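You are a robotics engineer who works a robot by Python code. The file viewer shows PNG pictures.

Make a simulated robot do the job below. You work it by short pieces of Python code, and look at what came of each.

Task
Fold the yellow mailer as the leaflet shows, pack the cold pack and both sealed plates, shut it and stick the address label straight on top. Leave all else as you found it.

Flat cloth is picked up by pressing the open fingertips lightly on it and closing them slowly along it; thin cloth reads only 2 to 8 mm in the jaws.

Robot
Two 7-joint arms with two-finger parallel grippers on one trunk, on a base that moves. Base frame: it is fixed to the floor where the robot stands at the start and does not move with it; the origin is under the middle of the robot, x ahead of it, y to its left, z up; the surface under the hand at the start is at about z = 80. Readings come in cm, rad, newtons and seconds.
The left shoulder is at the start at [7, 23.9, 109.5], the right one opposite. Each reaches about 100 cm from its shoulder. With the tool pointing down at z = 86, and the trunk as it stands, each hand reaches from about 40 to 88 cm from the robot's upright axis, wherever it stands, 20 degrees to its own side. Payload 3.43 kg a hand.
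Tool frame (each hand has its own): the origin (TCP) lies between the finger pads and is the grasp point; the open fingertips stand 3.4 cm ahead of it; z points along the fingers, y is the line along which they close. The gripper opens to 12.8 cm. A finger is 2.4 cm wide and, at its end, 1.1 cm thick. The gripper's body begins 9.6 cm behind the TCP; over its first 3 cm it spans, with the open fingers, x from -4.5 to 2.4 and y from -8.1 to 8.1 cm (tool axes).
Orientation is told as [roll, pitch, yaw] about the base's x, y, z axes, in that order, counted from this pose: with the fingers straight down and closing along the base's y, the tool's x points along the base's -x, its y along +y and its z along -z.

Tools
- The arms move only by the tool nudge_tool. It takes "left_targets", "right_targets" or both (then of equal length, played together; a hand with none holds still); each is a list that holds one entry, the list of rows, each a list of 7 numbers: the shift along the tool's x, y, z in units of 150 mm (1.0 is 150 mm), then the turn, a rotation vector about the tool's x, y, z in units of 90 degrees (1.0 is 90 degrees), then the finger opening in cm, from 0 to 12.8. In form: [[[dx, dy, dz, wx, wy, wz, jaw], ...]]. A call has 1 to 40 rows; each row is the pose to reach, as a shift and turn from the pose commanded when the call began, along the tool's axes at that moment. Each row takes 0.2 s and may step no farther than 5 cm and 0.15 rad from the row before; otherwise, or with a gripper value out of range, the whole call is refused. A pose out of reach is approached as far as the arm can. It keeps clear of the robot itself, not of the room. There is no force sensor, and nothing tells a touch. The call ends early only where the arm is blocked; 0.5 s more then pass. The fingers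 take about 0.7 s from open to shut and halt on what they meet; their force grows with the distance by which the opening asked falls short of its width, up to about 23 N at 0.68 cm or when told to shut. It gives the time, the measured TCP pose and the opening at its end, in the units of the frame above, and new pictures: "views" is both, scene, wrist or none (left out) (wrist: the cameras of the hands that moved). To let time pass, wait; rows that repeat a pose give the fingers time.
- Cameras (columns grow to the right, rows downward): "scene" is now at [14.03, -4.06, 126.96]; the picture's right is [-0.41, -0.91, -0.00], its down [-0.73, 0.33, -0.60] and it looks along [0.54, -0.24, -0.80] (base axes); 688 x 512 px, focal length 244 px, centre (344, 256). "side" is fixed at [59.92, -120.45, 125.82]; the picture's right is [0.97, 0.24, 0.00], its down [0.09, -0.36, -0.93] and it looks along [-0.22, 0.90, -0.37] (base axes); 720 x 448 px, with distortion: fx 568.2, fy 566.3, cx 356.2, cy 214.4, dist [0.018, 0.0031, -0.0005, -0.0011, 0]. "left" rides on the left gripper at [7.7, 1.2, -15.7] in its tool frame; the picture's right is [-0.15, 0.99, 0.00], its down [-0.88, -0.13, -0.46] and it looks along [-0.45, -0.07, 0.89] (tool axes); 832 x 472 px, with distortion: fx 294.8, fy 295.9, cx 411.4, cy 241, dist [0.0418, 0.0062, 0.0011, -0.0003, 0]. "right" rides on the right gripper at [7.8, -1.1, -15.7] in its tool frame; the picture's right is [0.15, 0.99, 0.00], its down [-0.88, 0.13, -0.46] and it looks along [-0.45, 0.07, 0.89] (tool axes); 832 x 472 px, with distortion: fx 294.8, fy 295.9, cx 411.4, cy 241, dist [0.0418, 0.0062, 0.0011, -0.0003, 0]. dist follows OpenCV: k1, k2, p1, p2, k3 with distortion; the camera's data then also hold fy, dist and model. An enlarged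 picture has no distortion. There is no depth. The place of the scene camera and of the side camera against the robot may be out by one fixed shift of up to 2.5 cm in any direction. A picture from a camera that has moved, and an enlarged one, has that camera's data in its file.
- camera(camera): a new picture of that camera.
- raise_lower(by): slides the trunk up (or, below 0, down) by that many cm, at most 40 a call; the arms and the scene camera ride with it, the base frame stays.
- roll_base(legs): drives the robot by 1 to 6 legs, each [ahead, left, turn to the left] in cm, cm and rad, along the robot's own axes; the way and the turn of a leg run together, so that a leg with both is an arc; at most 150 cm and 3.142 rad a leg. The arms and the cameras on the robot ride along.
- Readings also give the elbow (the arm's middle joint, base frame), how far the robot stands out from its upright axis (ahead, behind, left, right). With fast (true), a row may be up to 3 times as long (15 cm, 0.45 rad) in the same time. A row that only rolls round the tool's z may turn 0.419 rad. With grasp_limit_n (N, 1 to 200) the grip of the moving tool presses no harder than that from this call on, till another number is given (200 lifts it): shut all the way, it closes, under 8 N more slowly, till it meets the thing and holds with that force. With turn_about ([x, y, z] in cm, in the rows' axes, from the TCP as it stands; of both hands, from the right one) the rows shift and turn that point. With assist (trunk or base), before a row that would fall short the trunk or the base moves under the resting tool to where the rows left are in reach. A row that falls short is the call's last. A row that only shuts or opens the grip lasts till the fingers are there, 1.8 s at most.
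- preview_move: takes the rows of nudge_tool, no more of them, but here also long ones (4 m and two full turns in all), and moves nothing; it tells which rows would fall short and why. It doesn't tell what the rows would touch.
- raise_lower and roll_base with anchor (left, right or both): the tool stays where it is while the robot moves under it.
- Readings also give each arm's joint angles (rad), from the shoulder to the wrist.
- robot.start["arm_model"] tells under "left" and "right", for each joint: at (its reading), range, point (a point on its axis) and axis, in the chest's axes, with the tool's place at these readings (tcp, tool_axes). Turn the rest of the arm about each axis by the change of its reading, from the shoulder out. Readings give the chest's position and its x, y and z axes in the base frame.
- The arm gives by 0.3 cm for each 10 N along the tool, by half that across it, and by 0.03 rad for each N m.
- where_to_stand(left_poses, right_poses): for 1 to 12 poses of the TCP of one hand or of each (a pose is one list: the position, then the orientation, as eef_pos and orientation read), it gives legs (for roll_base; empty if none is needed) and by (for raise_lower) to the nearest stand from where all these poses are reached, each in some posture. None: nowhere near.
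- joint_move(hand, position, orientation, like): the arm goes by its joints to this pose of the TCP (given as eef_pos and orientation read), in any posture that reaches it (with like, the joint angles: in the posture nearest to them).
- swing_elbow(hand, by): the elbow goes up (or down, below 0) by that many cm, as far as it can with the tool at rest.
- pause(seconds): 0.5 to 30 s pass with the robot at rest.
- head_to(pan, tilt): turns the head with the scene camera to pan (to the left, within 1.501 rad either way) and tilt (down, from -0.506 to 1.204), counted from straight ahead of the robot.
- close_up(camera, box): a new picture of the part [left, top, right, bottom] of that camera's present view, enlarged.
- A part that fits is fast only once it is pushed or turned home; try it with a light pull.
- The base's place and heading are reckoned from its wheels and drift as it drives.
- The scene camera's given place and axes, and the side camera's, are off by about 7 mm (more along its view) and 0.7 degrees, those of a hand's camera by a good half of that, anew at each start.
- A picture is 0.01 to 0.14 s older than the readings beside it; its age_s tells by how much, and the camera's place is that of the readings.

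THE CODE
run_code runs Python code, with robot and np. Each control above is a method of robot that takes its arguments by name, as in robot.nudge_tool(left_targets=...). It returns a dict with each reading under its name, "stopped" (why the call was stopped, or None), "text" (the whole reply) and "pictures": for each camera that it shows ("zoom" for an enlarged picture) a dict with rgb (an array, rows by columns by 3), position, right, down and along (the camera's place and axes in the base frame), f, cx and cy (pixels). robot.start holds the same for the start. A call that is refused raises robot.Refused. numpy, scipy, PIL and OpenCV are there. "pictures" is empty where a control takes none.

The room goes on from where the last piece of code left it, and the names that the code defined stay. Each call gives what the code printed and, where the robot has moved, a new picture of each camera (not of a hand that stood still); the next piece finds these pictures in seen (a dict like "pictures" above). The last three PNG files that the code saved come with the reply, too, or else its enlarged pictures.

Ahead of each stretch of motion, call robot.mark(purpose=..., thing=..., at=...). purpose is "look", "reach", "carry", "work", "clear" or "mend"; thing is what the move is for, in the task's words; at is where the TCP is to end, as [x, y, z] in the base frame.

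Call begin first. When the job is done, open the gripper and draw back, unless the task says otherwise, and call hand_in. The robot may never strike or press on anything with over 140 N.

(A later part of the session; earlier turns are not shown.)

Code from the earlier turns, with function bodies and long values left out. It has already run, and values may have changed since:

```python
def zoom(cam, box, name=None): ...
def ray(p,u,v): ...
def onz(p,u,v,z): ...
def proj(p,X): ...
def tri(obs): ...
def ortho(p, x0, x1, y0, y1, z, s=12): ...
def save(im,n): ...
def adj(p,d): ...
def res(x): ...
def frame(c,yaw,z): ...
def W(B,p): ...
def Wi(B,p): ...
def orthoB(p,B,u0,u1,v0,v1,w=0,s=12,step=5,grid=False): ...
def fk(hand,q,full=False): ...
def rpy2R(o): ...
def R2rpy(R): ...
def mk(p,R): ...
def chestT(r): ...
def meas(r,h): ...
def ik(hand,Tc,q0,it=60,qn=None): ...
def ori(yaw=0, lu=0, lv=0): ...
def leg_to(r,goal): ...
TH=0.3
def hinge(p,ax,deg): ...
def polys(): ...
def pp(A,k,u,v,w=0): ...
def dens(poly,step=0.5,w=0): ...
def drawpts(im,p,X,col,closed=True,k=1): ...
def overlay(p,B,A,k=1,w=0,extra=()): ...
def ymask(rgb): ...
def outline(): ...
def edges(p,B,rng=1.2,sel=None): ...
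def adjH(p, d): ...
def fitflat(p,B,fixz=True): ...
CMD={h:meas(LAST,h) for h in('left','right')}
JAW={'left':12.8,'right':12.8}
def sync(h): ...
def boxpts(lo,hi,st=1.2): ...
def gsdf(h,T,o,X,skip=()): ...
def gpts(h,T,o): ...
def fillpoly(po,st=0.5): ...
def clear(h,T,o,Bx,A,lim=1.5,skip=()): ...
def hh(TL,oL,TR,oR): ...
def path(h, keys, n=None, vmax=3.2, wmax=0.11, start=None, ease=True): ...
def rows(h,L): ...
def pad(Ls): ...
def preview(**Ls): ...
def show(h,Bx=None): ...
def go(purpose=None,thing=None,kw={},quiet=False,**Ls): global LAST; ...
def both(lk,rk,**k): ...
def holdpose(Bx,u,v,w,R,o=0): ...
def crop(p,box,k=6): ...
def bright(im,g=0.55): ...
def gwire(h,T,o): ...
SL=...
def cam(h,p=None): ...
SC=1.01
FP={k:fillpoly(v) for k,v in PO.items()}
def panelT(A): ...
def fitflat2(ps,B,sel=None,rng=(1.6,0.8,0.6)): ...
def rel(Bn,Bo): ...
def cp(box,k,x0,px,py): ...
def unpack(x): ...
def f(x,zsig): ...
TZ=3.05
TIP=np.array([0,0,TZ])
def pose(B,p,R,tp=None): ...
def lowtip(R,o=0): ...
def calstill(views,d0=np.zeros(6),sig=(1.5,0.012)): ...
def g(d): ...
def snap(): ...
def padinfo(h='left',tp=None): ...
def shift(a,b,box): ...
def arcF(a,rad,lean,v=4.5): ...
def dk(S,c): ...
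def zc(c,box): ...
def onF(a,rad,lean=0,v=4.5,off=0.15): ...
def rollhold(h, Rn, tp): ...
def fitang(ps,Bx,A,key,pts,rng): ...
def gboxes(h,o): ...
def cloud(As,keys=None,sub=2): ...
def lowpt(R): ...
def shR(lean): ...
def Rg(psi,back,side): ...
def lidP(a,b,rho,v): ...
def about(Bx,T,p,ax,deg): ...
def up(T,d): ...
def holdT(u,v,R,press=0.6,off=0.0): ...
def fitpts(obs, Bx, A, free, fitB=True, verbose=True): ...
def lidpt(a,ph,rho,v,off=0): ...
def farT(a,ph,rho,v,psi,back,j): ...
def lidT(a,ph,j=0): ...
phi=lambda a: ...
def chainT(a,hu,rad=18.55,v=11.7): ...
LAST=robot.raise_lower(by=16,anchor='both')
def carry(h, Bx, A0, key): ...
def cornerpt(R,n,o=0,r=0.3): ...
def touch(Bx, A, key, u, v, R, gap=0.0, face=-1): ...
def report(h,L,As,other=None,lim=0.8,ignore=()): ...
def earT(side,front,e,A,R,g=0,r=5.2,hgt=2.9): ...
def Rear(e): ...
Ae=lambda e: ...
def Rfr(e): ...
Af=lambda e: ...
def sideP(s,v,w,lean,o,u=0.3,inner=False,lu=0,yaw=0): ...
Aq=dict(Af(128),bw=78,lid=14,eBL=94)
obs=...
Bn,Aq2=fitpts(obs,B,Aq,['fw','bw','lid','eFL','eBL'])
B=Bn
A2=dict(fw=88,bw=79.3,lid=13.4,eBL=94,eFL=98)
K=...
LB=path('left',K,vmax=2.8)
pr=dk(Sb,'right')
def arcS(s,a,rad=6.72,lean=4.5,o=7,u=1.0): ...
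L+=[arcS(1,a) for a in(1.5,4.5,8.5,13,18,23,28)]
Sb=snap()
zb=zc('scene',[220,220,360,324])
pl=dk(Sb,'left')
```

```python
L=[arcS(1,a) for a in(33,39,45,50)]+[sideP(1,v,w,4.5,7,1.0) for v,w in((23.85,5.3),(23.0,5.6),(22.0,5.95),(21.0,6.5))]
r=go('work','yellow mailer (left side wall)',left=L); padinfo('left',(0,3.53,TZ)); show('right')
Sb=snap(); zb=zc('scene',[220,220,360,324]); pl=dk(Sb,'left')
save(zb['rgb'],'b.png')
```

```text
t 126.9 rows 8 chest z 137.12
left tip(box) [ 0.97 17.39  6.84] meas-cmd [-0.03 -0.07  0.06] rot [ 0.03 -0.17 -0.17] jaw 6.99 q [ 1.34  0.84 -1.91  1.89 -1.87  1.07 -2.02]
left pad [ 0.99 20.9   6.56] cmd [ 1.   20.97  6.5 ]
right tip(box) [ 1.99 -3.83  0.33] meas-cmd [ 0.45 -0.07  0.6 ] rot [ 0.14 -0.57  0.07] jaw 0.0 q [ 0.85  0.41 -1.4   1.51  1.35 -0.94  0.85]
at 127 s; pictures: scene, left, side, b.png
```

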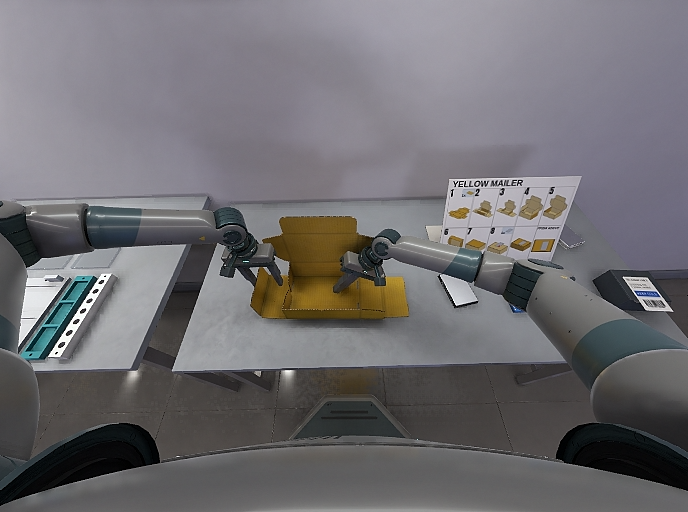

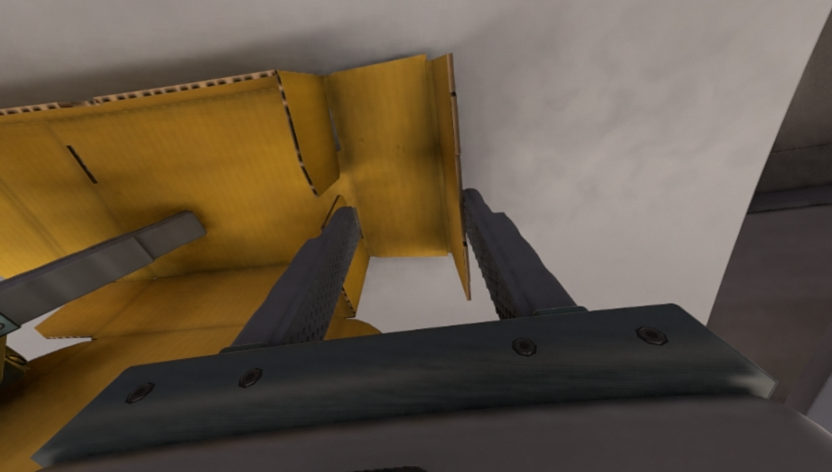

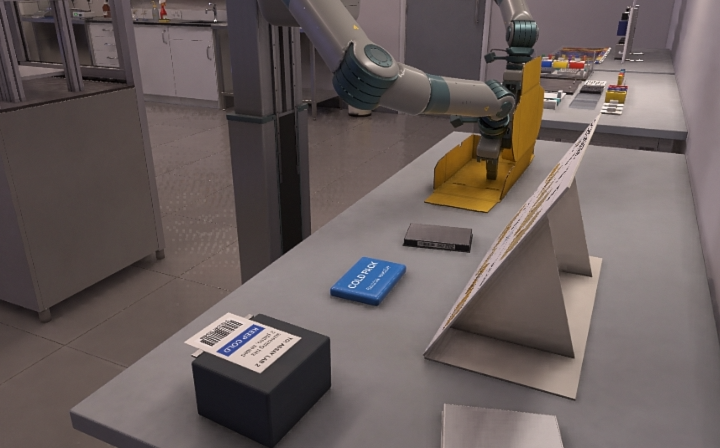

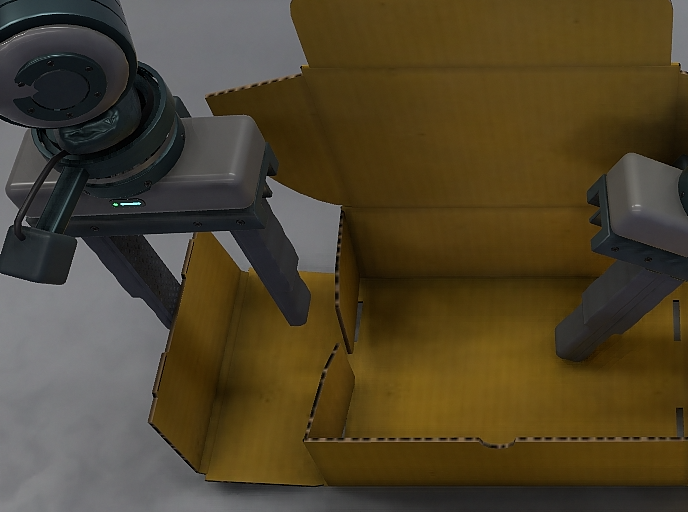

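```python
def panelT(A):
    g=lambda k:A.get(k,0.); h=-TH/2; T={'base':np.eye(4)}; c=SC
    T['fw']=hinge([-7.8*c,0,h],[0,1,0],g('fw')); T['bw']=hinge([7.8*c,0,h],[0,-1,0],g('bw'))
    T['lid']=T['bw']@hinge([15.2*c,0,h],[0,-1,0],g('lid')); T['tuck']=T['lid']@hinge([30.5*c,0,h],[0,-1,0],g('tuck'))
    for s,n in((1,'L'),(-1,'R')):
        T['eF'+n]=T['fw']@hinge([0,s*11.5*c,h],[s,0,0],g('eF'+n)); T['eB'+n]=T['bw']@hinge([0,s*11.5*c,h],[s,0,0],g('eB'+n))
        T['d'+n]=T['lid']@hinge([0,s*10.8*c,h],[s,0,0],g('d'+n))
        T['s'+n]=hinge([0,s*11.85*c,h],[s,0,0],g('s'+n)); rr=A.get('r'+n,g('i'+n)/2)
        T['r'+n]=T['s'+n]@hinge([0,s*19.4*c,h],[s,0,0],rr); T['i'+n]=T['r'+n]@hinge([0,s*20*c,h],[s,0,0],g('i'+n)-rr)
    return T
obs=[(zb,'sL',(-7.95,19.4),(196,479)),(zb,'iL',(-7.55,20),(203,473)),(zb,'iL',(-7.3,27.25),(150,421)),(pl,'sL',(-7.95,19.4),(425,55)),(pl,'iL',(-7.3,27.25),(450,53)),(pl,'iL',(7.3,27.25),(469,299)),(pl,'sL',(7.95,19.4),(448,256))]
_,A3=fitpts(obs,B,dict(A2,sL=10,rL=15,iL=70),['sL','rL','iL'],fitB=False)
save(overlay(zb,B,A3),'b.png'); save(overlay(pl,B,A3),'a.png')
print('edge',W(panelT(A3)['iL'],[0,27.52,-0.3]),'knee',W(panelT(A3)['rL'],[0,20.2,-0.3]))
```

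```text
shift [-0.  0.  0.] {'sL': 4.8, 'rL': 70.0, 'iL': 74.7} res cm [0.53 0.19 0.22 0.15 0.14 0.04 0.23]
edge [ 0.   21.22  8.24] knee [ 0.   19.87  1.03]
at 127 s; pictures: b.png, a.png
```

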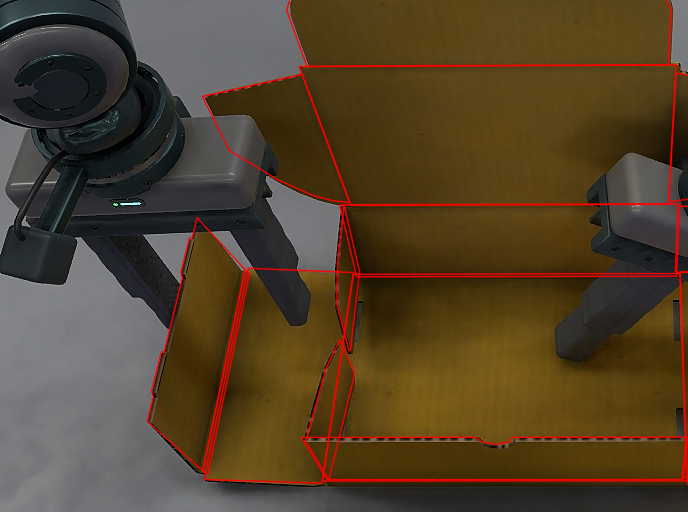

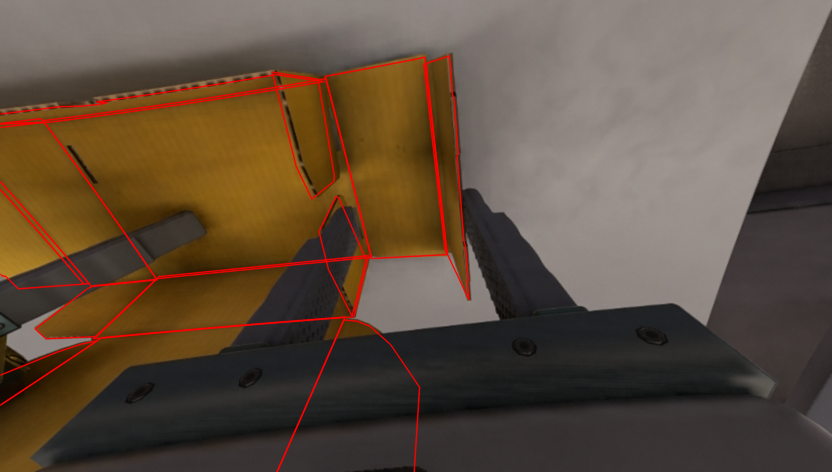

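```python
def ctc(s_,ph,d,r=None):
    X=W(panelT(dict(sL=s_,iL=ph,rL=ph/2 if r is None else r))['iL'],[0,20.2+d,-0.3]); return X[1],X[2]
st=[(14,72,5.3,6,7),(25,72,5.1,8,7),(38,72,5.0,10,6.7),(51,72,4.9,11,6.2),(63,73,4.8,12,5.6),(74,75,4.7,12,5.0),(83,79,4.6,12,4.4),(88,86,4.55,12,3.9),(90,92,4.55,12,3.7)]
L=[];As=[]
for s_,ph,d,ln,o in st:
    v,w=ctc(s_,ph,d); L.append(sideP(1,v,w+0.05*(s_>70),ln,o,np.interp(s_,[14,60],[1.0,0.4]))); As.append(dict(A2,sL=s_,iL=ph)); print(s_,ph,round(v,2),round(w,2))
report('left',L,As,(CMD['right'],0),lim=1.2)
preview(left=L)
for a in As[2:]:
    T=panelT(a); X=np.vstack([W(T[k],FP[k]) for k in('iL','sL','rL')]); 
    print(a['sL'],[ (k,round(float(np.min(np.linalg.norm(X[:,None]-W(T[k],FP[k])[None],axis=2))),2)) for k in('lid','dL','eBL','eFL')])
```

```text
14 72 20.28 7.44
25 72 18.7 8.68
38 72 16.58 9.88
51 72 14.26 10.57
63 73 11.98 10.68
74 75 9.9 10.29
83 79 8.24 9.49
88 86 7.33 8.55
90 92 6.98 7.89
0 [ 1.   16.74  7.81] {'iL': (-0.05, 'tip')} leaf  
1 [ 0.86 15.18  9.18] {'iL': (0.0, 'tip')} leaf  
2 [ 0.69 13.22 10.47] {'iL': (-0.05, 'tip')} leaf  
3 [ 0.52 11.15 11.18] {'iL': (-0.03, 'tip')} leaf  
4 [ 0.4   9.18 11.28] {'iL': (0.04, 'tip')} leaf  
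5 [ 0.4   7.39 10.88] {'iL': (0.11, 'tip')} leaf  
6 [ 0.4   6.03 10.01] {'iL': (0.06, 'tip')} leaf  
7 [0.4  5.36 9.02] {'iL': (-0.06, 'tip')} leaf  
8 [0.4  5.11 8.33] {'iL': (-0.17, 'tip')} leaf  
every row is in reach
38 [('lid', 4.97), ('dL', 1.67), ('eBL', 0.54), ('eFL', 0.59)]
51 [('lid', 2.49), ('dL', 1.65), ('eBL', 0.54), ('eFL', 0.59)]
63 [('lid', 1.66), ('dL', 1.64), ('eBL', 0.54), ('eFL', 0.59)]
74 [('lid', 1.66), ('dL', 1.63), ('eBL', 0.5), ('eFL', 0.51)]
83 [('lid', 1.65), ('dL', 1.41), ('eBL', 0.43), ('eFL', 0.44)]
88 [('lid', 1.65), ('dL', 1.26), ('eBL', 0.39), ('eFL', 0.4)]
90 [('lid', 1.59), ('dL', 1.26), ('eBL', 0.37), ('eFL', 0.36)]
at 127 s; pictures: scene, side
```

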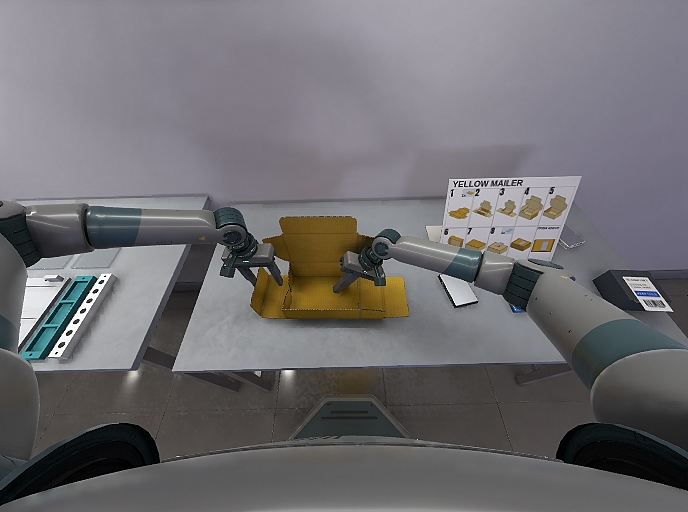

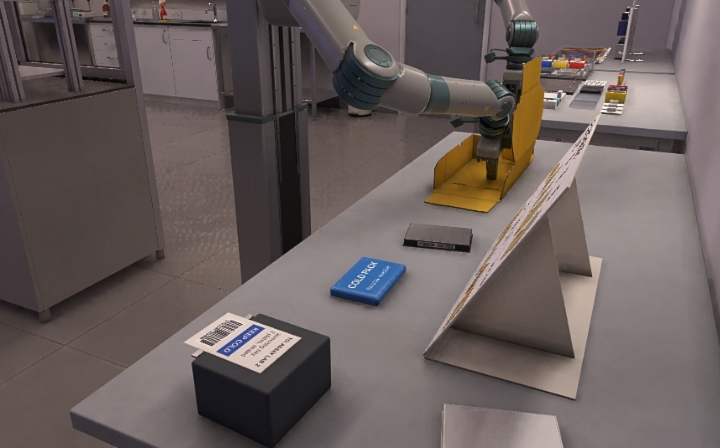

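```python
def lagjaw(L,j0): 
    js=[j0]+[j for T,j in L]; return [(T,js[i]) for i,(T,j) in enumerate(L)]+[L[-1]]
r=go('work','yellow mailer (left side wall)',left=lagjaw(L,7)); padinfo('left',(0,1.9,TZ)); show('right')
Sb=snap(); zb=zc('scene',[220,220,360,324]); pl=dk(Sb,'left'); pr=dk(Sb,'right'); A3=dict(A2,sL=90,iL=92)
save(np.vstack([overlay(pl,B,A3),overlay(pr,B,A3)]),'a.png'); save(overlay(zb,B,A3),'b.png')
```

```text
t 129.8 rows 10 chest z 137.15
left tip(box) [0.44 4.93 8.49] meas-cmd [ 0.04 -0.18  0.16] rot [ 0.2  -0.17 -0.11] jaw 3.68 q [ 1.32  0.68 -1.85  1.92 -1.87  1.03 -1.84]
left pad [0.45 6.79 8.1 ] cmd [0.4  6.97 7.94]
right tip(box) [ 1.98 -3.81  0.33] meas-cmd [ 0.45 -0.05  0.61] rot [ 0.32 -0.61  0.12] jaw 0.0 q [ 0.85  0.41 -1.4   1.51  1.35 -0.94  0.85]
at 130 s; pictures: scene, left, side, a.png, b.png
```

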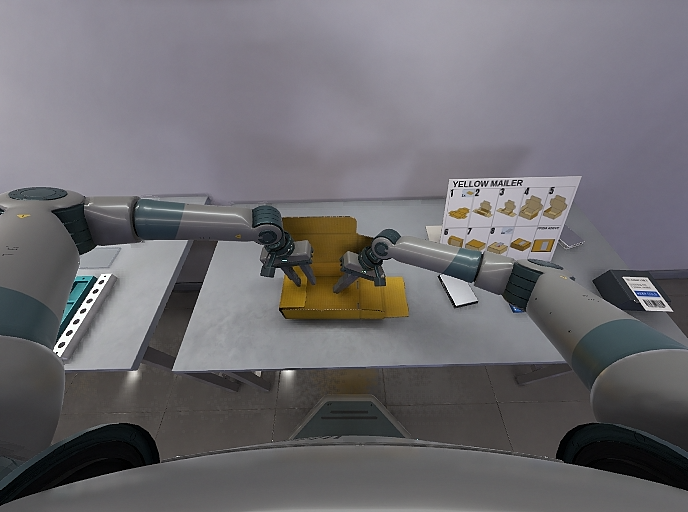

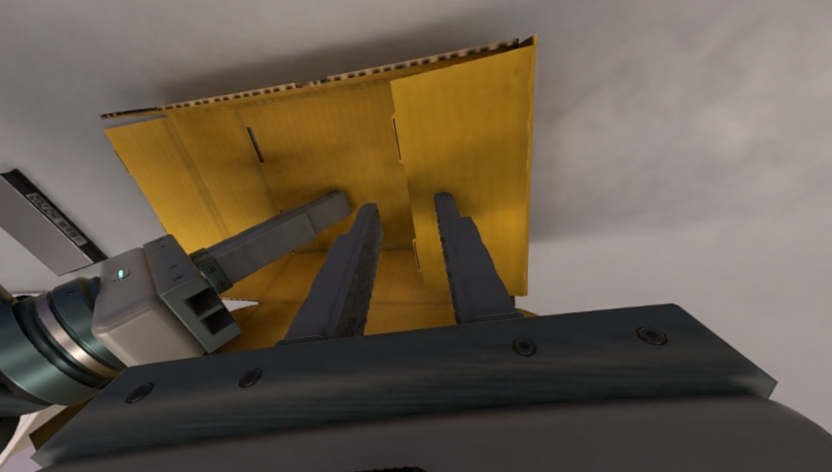

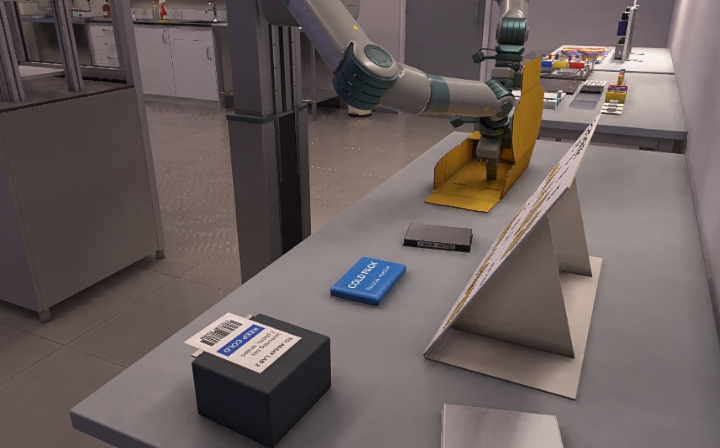

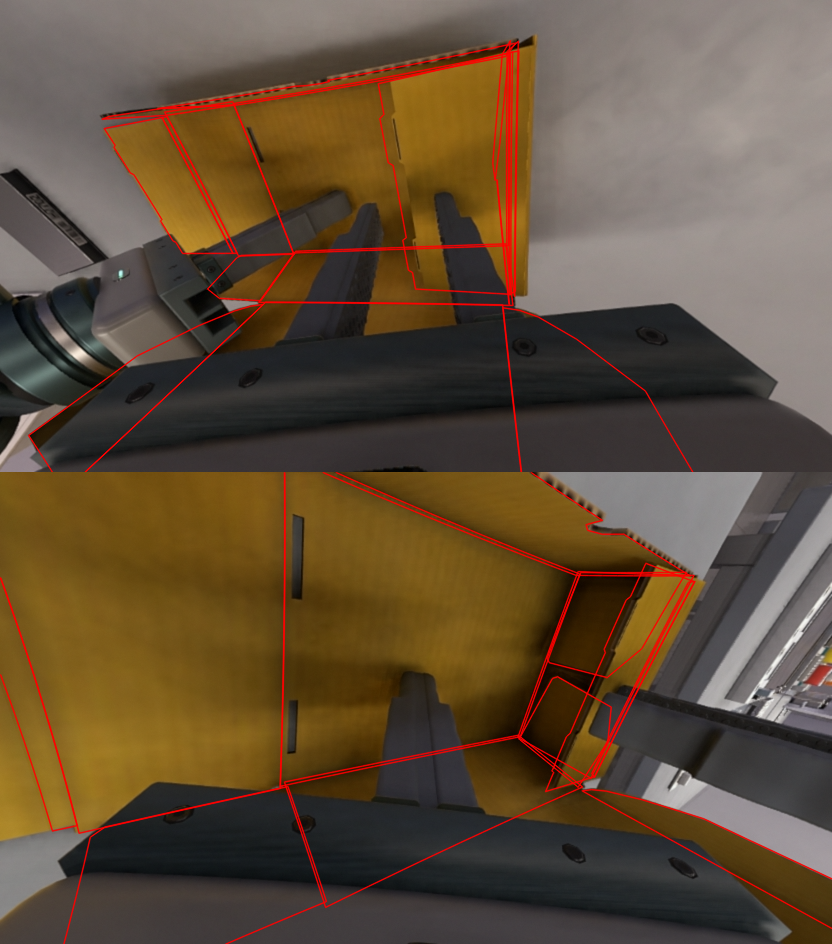

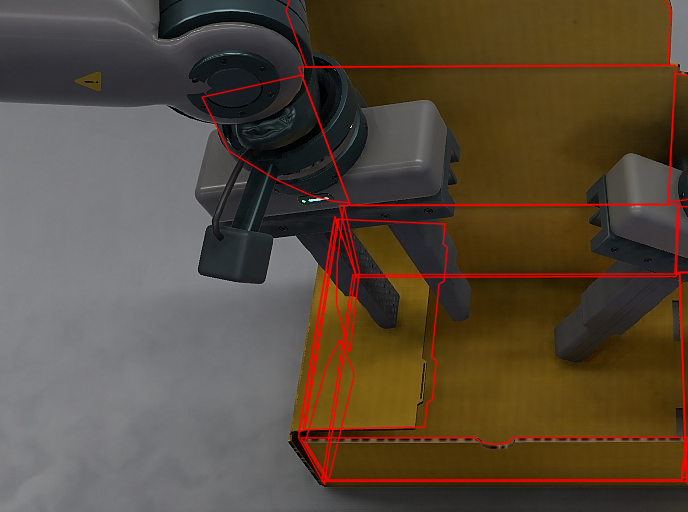

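```python
sync('left'); U=0.4
H1=[sideP(1,v,w,ln,o,U) for v,w,ln,o in((6.6,8.03,8,2.4),(6.4,7.97,3,1.1),(6.3,7.95,-2,0.0))]
H2=[sideP(1,6.18,w,ln,o,U,inner=True) for w,ln,o in((7.97,-5,1.3),(8.0,-6.5,3.0),(8.0,-6.5,4.8),(8.0,-6.5,6.3),(7.9,-5.5,7.2))]
H3=[];As=[]
for ph,ln,vo in((98,-1,13.45),(108,3,13.1),(120,5,12.8),(133,4,12.65),(146,2,12.55),(157,0,12.5)):
    v,w=ctc(90,ph,5.4); o=(vo-v)/np.cos(np.radians(ln))-0.12; H3.append(sideP(1,v,w,ln,o,U,inner=True)); As.append(dict(A2,sL=90,iL=ph,eBL=90,eFL=90)); print(ph,round(v,2),round(w,2),round(o,2))
report('left',H3,As,(CMD['right'],0),lim=0.8,ignore=('eBL','eFL'))
r=go('work','yellow mailer (left inner wall)',left=lagjaw(H1+H2,JAW['left']))
Sb=snap(); zb=zc('scene',[220,220,360,324]); pl=dk(Sb,'left'); pr=dk(Sb,'right'); A3=dict(A2,sL=90,iL=92)
save(np.vstack([overlay(pl,B,A3),overlay(pr,B,A3)]),'a.png'); save(overlay(zb,B,A3),'b.png')
```

```text
98 6.14 7.27 7.19
108 6.3 6.31 6.69
120 6.69 5.21 6.01
133 7.36 4.14 5.18
146 8.24 3.26 4.19
157 9.13 2.68 3.25
0 [0.4  9.8  7.33] {'iL': (0.01, 'tip')} leaf  
1 [0.4  9.7  6.13] {'iL': (0.03, 'tip')} leaf  
2 [0.4  9.75 4.94] {'sL': (0.63, 'tip'), 'iL': (0.03, 'tip')} leaf  
3 [ 0.4  10.01  3.96] {'sL': (0.48, 'tip'), 'rL': (0.73, 'tip'), 'iL': (0.03, 'tip')} leaf  
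4 [ 0.4  10.4   3.18] {'sL': (0.38, 'tip'), 'rL': (0.52, 'fin'), 'iL': (0.01, 'tip')} leaf  
5 [ 0.4  10.81  2.68] {'sL': (0.32, 'tip'), 'rL': (0.32, 'fin'), 'iL': (0.01, 'tip')} leaf  
t 131.9 rows 9 chest z 137.46
left tip(box) [0.3  9.88 8.28] meas-cmd [-0.1   0.06  0.03] rot [-0.11  0.29 -0.17] jaw 7.22 q [ 1.39  0.59 -1.95  1.91 -1.91  1.27 -1.74]
at 132 s; pictures: scene, left, side, a.png, b.png
```

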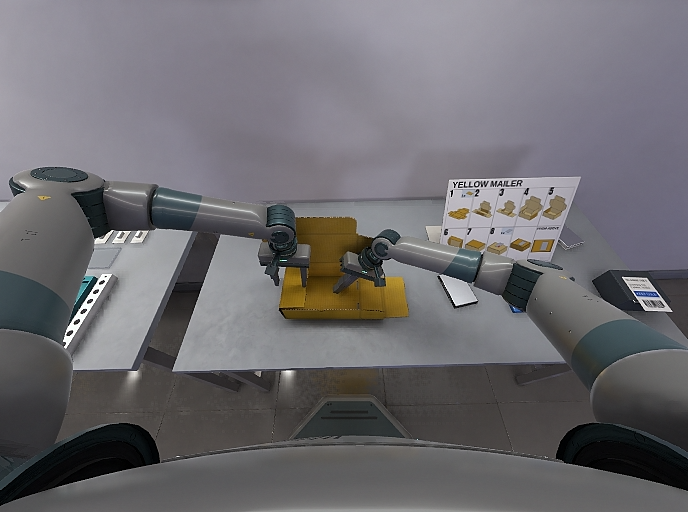

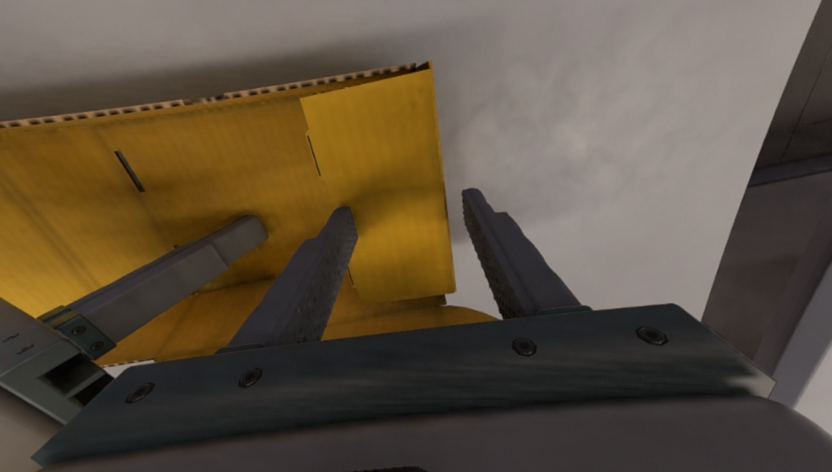

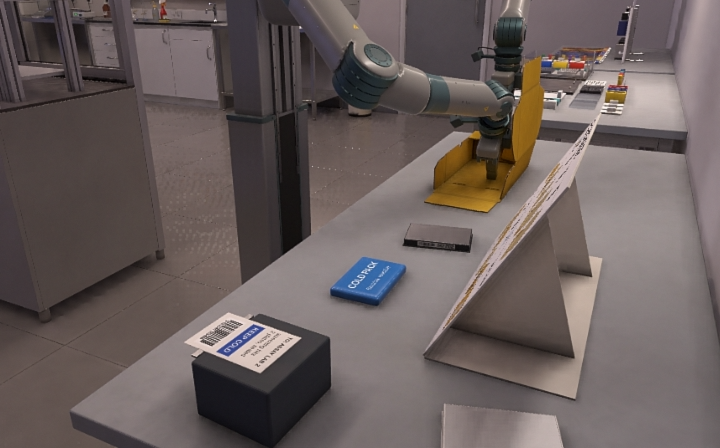

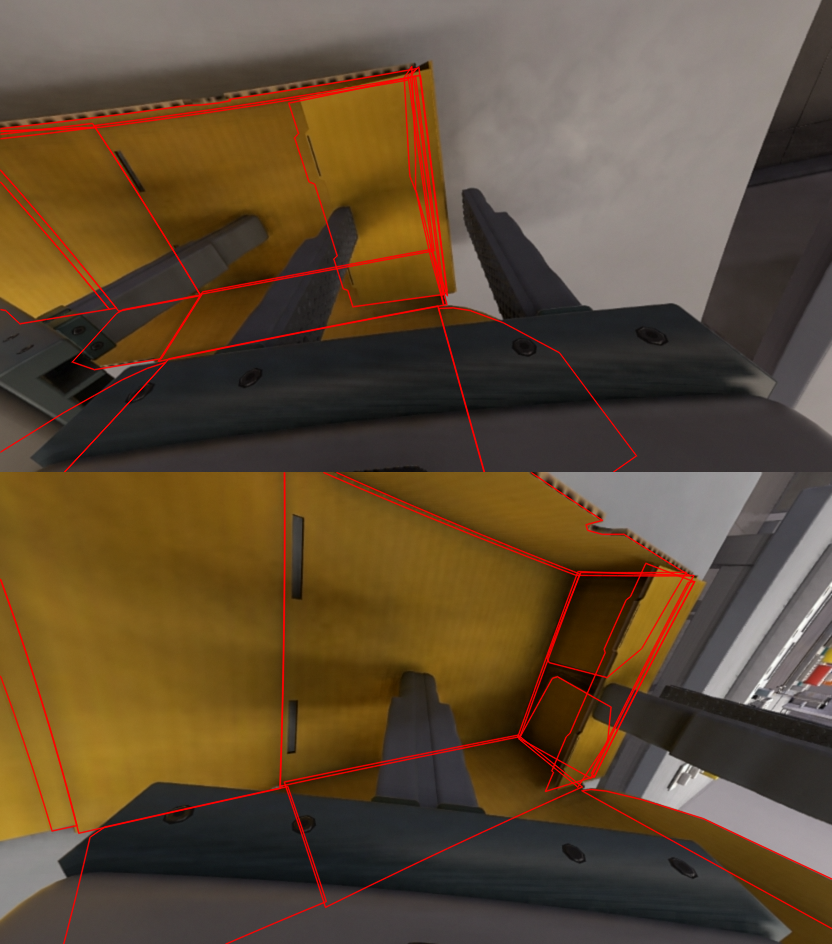

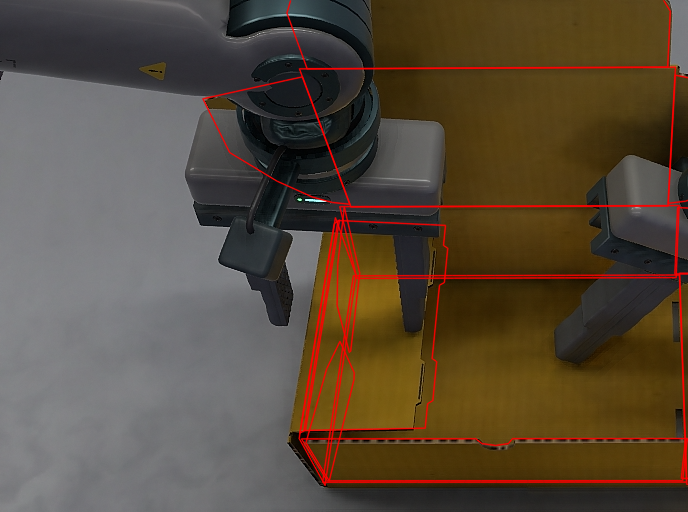

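```python
H3=[]
for v,w,ln,vo in((6.22,7.35,-0.5,13.5),(6.4,6.65,4,13.15),(6.85,5.75,5,12.7),(7.5,4.7,4,12.5),(8.35,3.75,2,12.45),(9.2,3.1,0,12.45)):
    o=(vo-v)/np.cos(np.radians(ln))-0.12; H3.append(sideP(1,v,w,ln,o,U,inner=True))
r=go('work','yellow mailer (left inner wall)',left=lagjaw(H3,JAW['left'])); show('right')
Sb=snap(); zb=zc('scene',[220,220,360,324]); pl=dk(Sb,'left'); pr=dk(Sb,'right'); A3=dict(A2,sL=89,iL=156,eBL=90,eFL=90)
zr=zc('right',[470,60,730,330])
save(overlay(zr,B,A3),'a.png'); save(overlay(zb,B,A3),'b.png')
```

```text
t 133.5 rows 7 chest z 137.43
left tip(box) [ 0.43 10.81  2.99] meas-cmd [ 0.03 -0.01 -0.11] rot [-0.46 -0.    0.17] jaw 3.12 q [ 1.29  0.65 -1.95  1.84 -1.96  1.11 -1.82]
right tip(box) [ 1.88 -3.86  0.38] meas-cmd [ 0.35 -0.09  0.66] rot [ 0.31 -0.5   0.06] jaw 0.0 q [ 0.85  0.41 -1.4   1.5   1.35 -0.94  0.85]
at 133 s; pictures: scene, left, side, a.png, b.png
```

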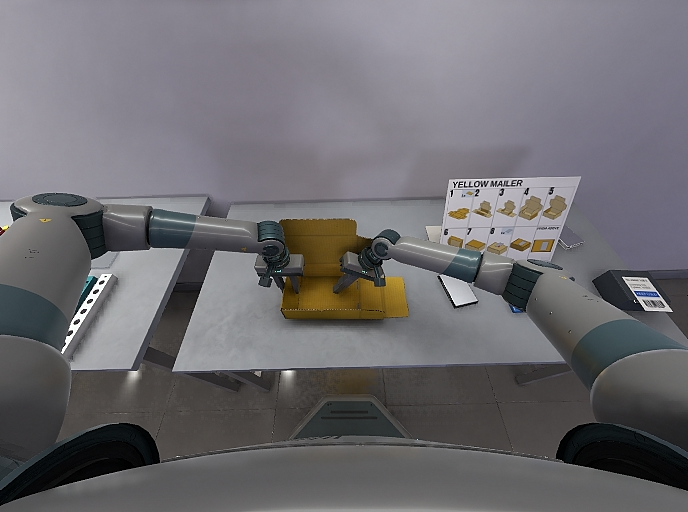

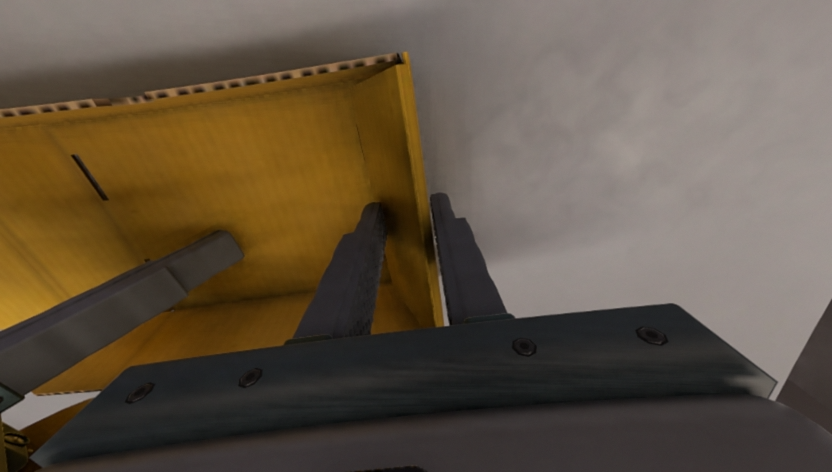

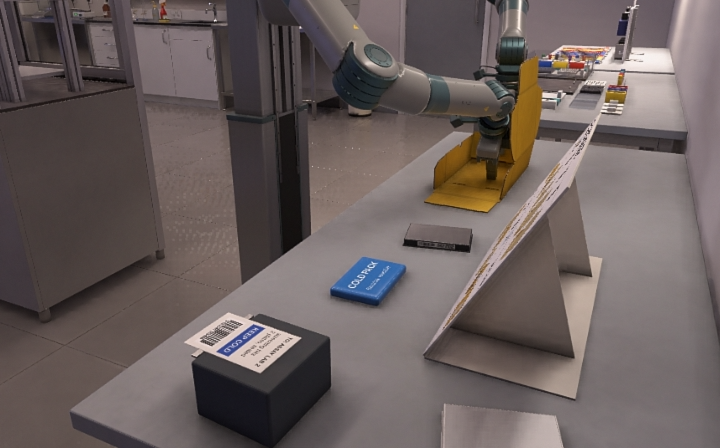

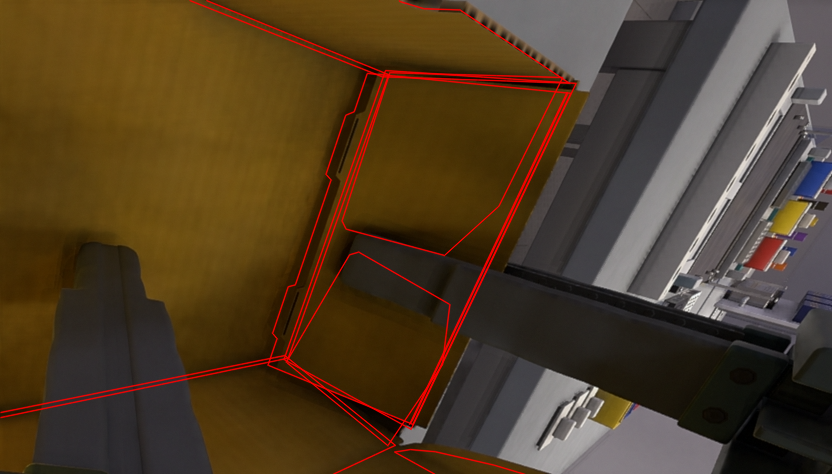

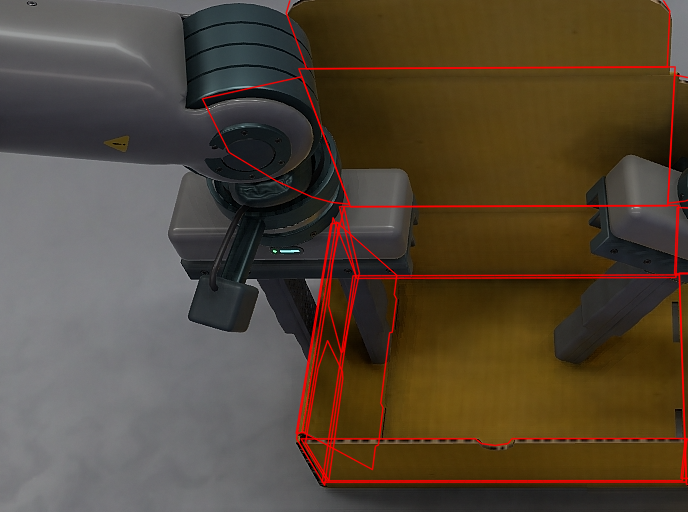

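```python
H4=[]
for v,w,vo in((9.8,3.05,12.38),(10.35,3.05,12.3),(10.85,3.05,12.22)):
    H4.append(sideP(1,v,w,0,vo-v-0.12,U,inner=True))
Tq=pose(B,[U,11.66,3.05],ori(0,0,0)); H4+=[(Tq,0.6),(Tq,0.0)]
r=go('work','yellow mailer (left inner wall)',left=lagjaw(H4,JAW['left'])); show('right')
Sb=snap(); zb=zc('scene',[260,260,330,325]); pl=dk(Sb,'left'); pr=dk(Sb,'right'); A3=dict(A2,sL=90,iL=180,eBL=90,eFL=90,bw=85)
zr=zc('right',[470,60,730,330]); zl=zc('left',[280,40,520,330])
save(bright(zr['rgb']),'a.png'); save(bright(zb['rgb']),'b.png'); save(bright(zl['rgb']),'c.png')
```

```text
t 135.6 rows 6 chest z 137.24
left tip(box) [ 0.3  11.93  2.85] meas-cmd [-0.1   0.27 -0.2 ] rot [-0.11  0.17  0.23] jaw 0.88 q [ 1.29  0.67 -1.95  1.84 -1.97  1.11 -1.83]
right tip(box) [ 1.81 -3.76  0.26] meas-cmd [0.28 0.01 0.54] rot [ 0.19 -0.51  0.13] jaw 0.0 q [ 0.85  0.41 -1.4   1.5   1.35 -0.94  0.85]
at 136 s; pictures: scene, left, side, a.png, b.png, c.png
```

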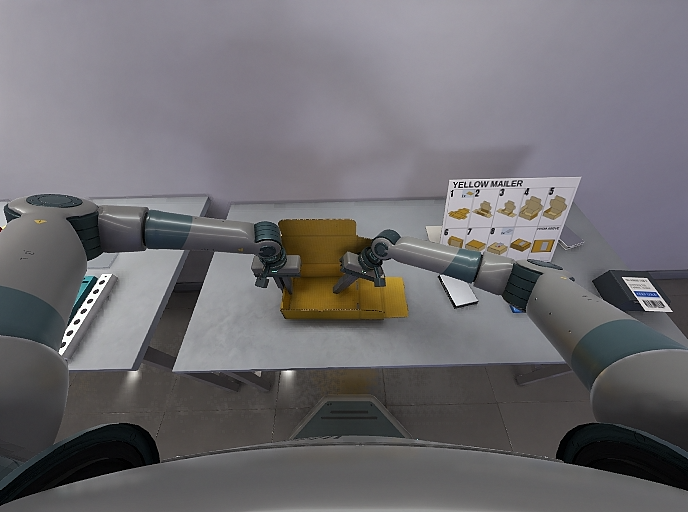

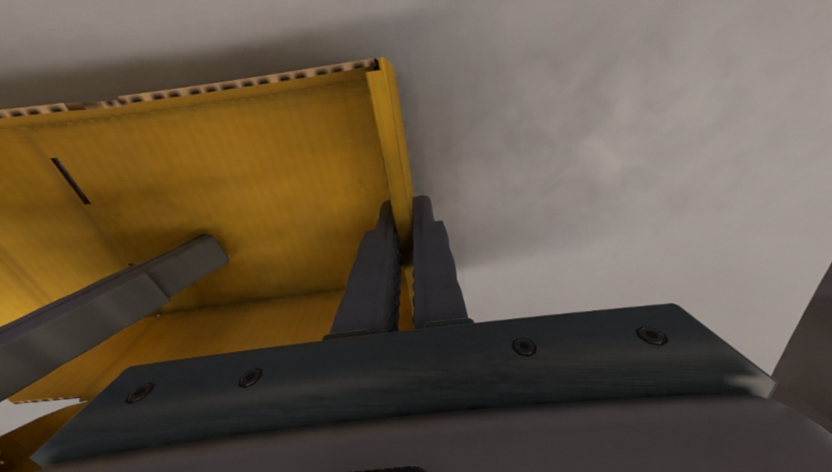

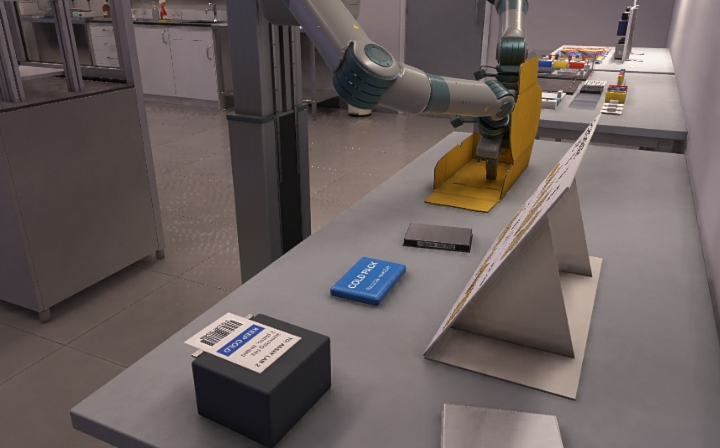

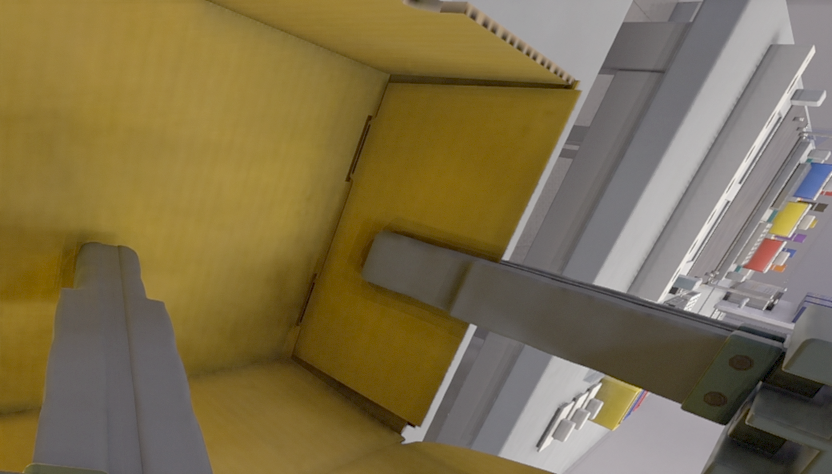

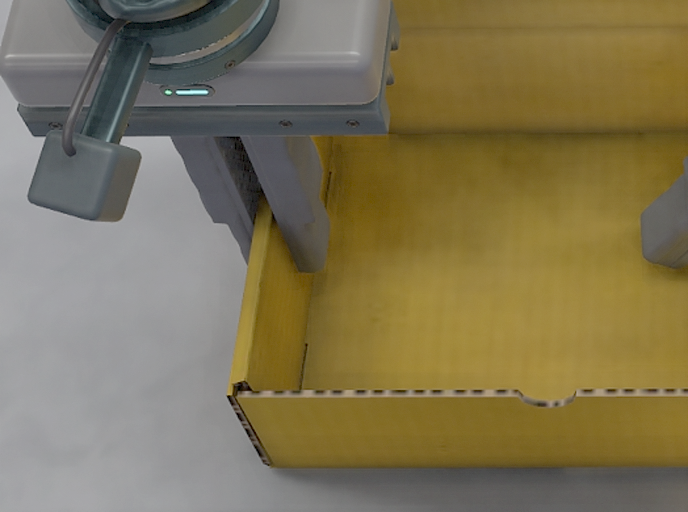

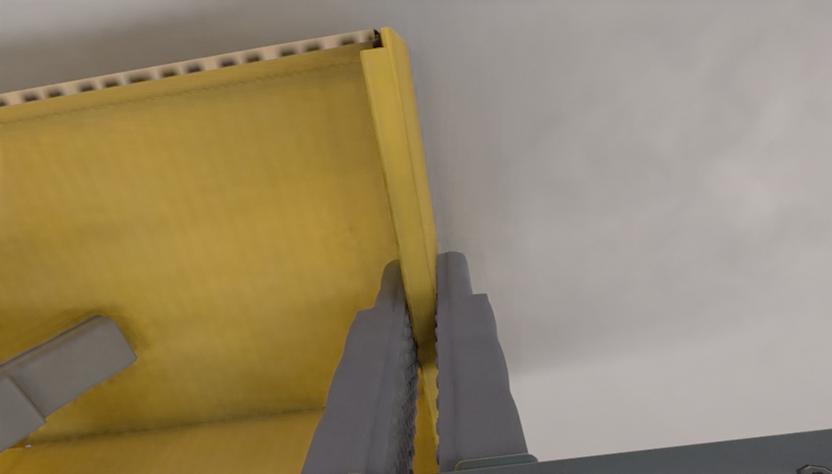

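```python
zr=zc('right',[500,90,600,260]); save(bright(zr['rgb']),'c.png')
Tm=meas(LAST,'left'); vc=Wi(B,W(Tm,TIP))[1]; print(vc)
TpL=pose(B,[1.5,11.60,3.0],ori(0,8,0))
A3=dict(A2,sL=90,iL=180,eBL=90,eFL=90,bw=85,lid=8)
for bw,lid in((85,6),(85,8),(85,10),(85,12)): print(bw,lid,{k:v for k,v in clear('left',TpL,0.9,B,dict(A3,bw=bw,lid=lid),2).items() if k in('lid','dL','tuck')})
L=[(CMD['left'],3.2)]+path('left',[(TpL,3.2)],n=3,start=(CMD['left'],3.2))
r=go('reach','yellow mailer (hold its left wall)',left=L); show('right')
zr=zc('right',[470,60,730,330]); zb=zc('scene',[260,260,330,325])
save(bright(zr['rgb']),'a.png'); save(bright(zb['rgb']),'b.png')
```

```text
11.93140291016563
85 6 {'lid': (-0.56, 'body2'), 'tuck': (-1.56, 'wrist'), 'dL': (-0.56, 'body2')}
85 8 {'lid': (-0.96, 'body2'), 'tuck': (-2.28, 'wrist'), 'dL': (-1.0, 'body2')}
85 10 {'lid': (-1.42, 'body2'), 'tuck': (-2.89, 'wrist'), 'dL': (-1.41, 'body2')}
85 12 {'lid': (-1.78, 'body2'), 'tuck': (-3.35, 'wrist'), 'dL': (-1.79, 'body2')}
t 137.3 rows 4 chest z 137.38
left tip(box) [ 1.36 11.61  2.93] meas-cmd [-0.14  0.01 -0.07] rot [-0.45  0.14  0.24] jaw 3.29 q [ 1.29  0.62 -1.93  1.68 -1.74  1.15 -2.02]
right tip(box) [ 1.81 -3.75  0.26] meas-cmd [0.28 0.01 0.54] rot [ 0.25 -0.51  0.12] jaw 0.0 q [ 0.85  0.41 -1.4   1.5   1.35 -0.94  0.85]
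at 137 s; pictures: scene, left, side, c.png, a.png, b.png
```

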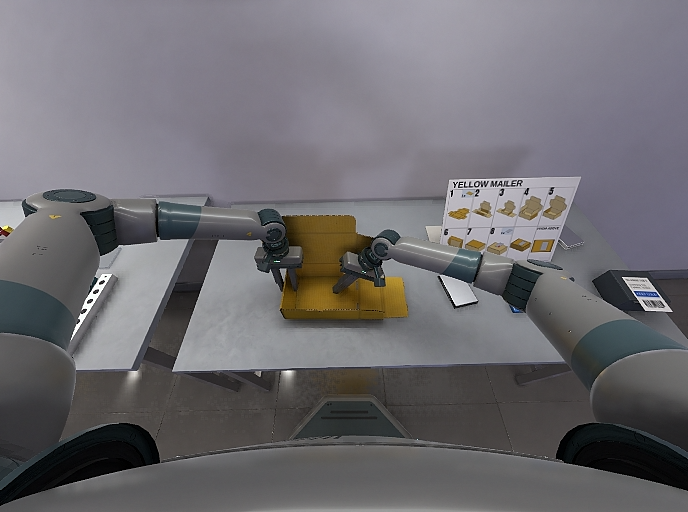

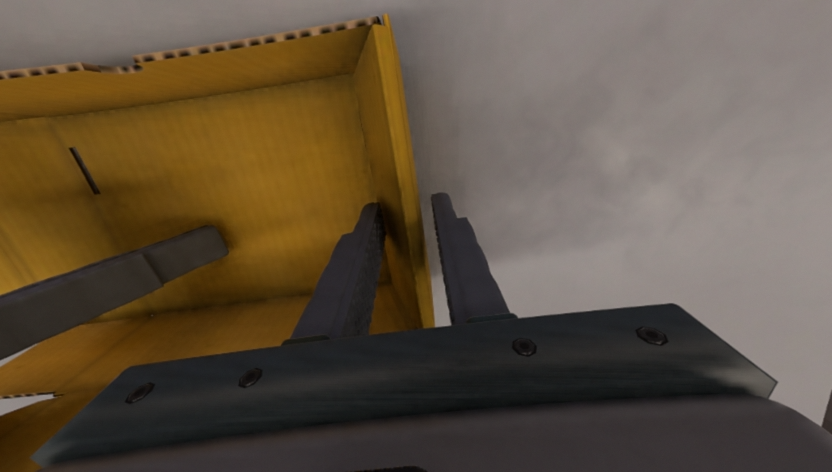

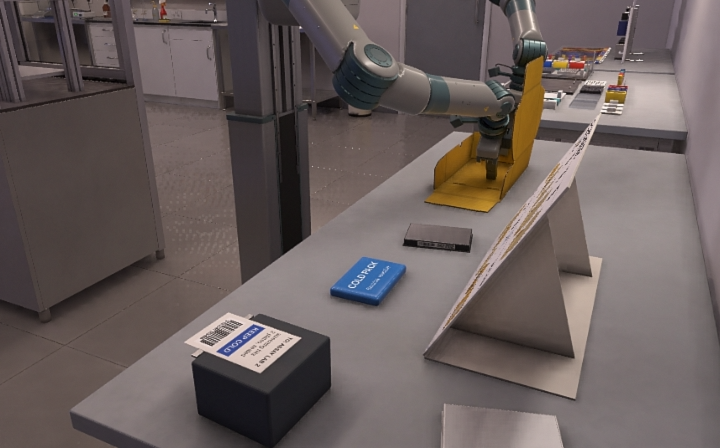

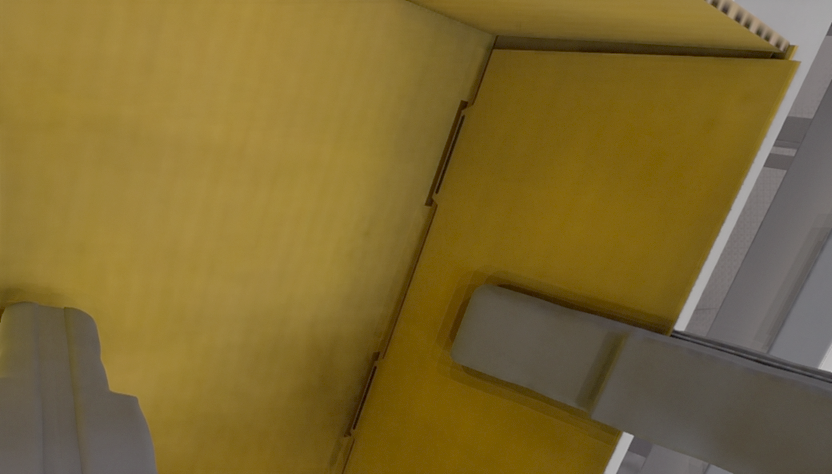

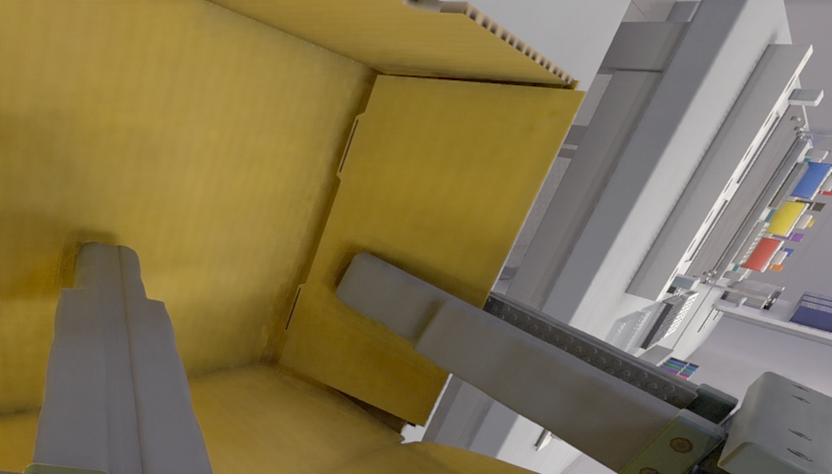

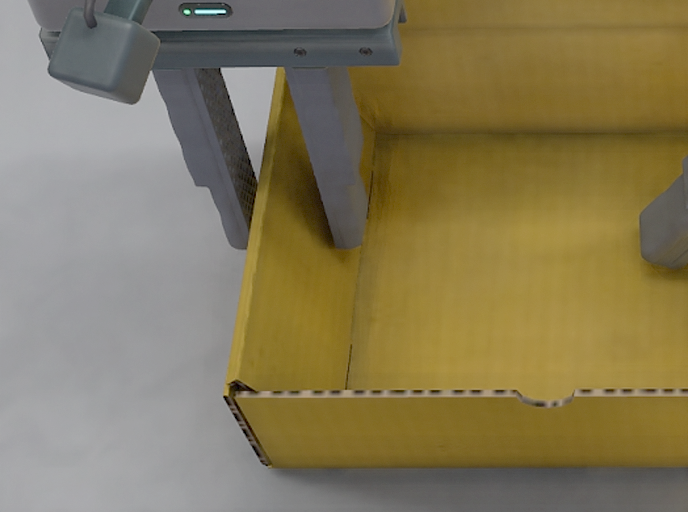

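```python
Rp=ori(0,5.5,0)
L=[(pose(B,[1.5,11.58,w],Rp),o) for w,o in((2.95,2.3),(2.75,1.4),(2.5,0.8),(2.3,0.5),(2.1,0.5),(1.8,0.5),(1.5,0.5),(1.25,0.5))]
r=go('work','yellow mailer (left tabs into the slots)',left=L); show('right')
zr=zc('right',[500,90,600,260]); zl=zc('left',[280,10,520,300]); zb=zc('scene',[260,260,330,325])
save(bright(zr['rgb']),'a.png'); save(bright(zb['rgb']),'b.png'); save(bright(zl['rgb']),'c.png')
```

```text
t 139.5 rows 8 chest z 137.45
left tip(box) [ 1.54 11.99  1.76] meas-cmd [0.04 0.41 0.51] rot [-0.    0.23  0.17] jaw 0.89 q [ 1.28  0.62 -1.94  1.69 -1.81  1.12 -1.99]
right tip(box) [ 1.8  -3.73  0.27] meas-cmd [0.26 0.03 0.55] rot [ 0.31 -0.56  0.18] jaw 0.0 q [ 0.85  0.41 -1.4   1.5   1.35 -0.94  0.84]
at 140 s; pictures: scene, left, side, a.png, b.png, c.png
```

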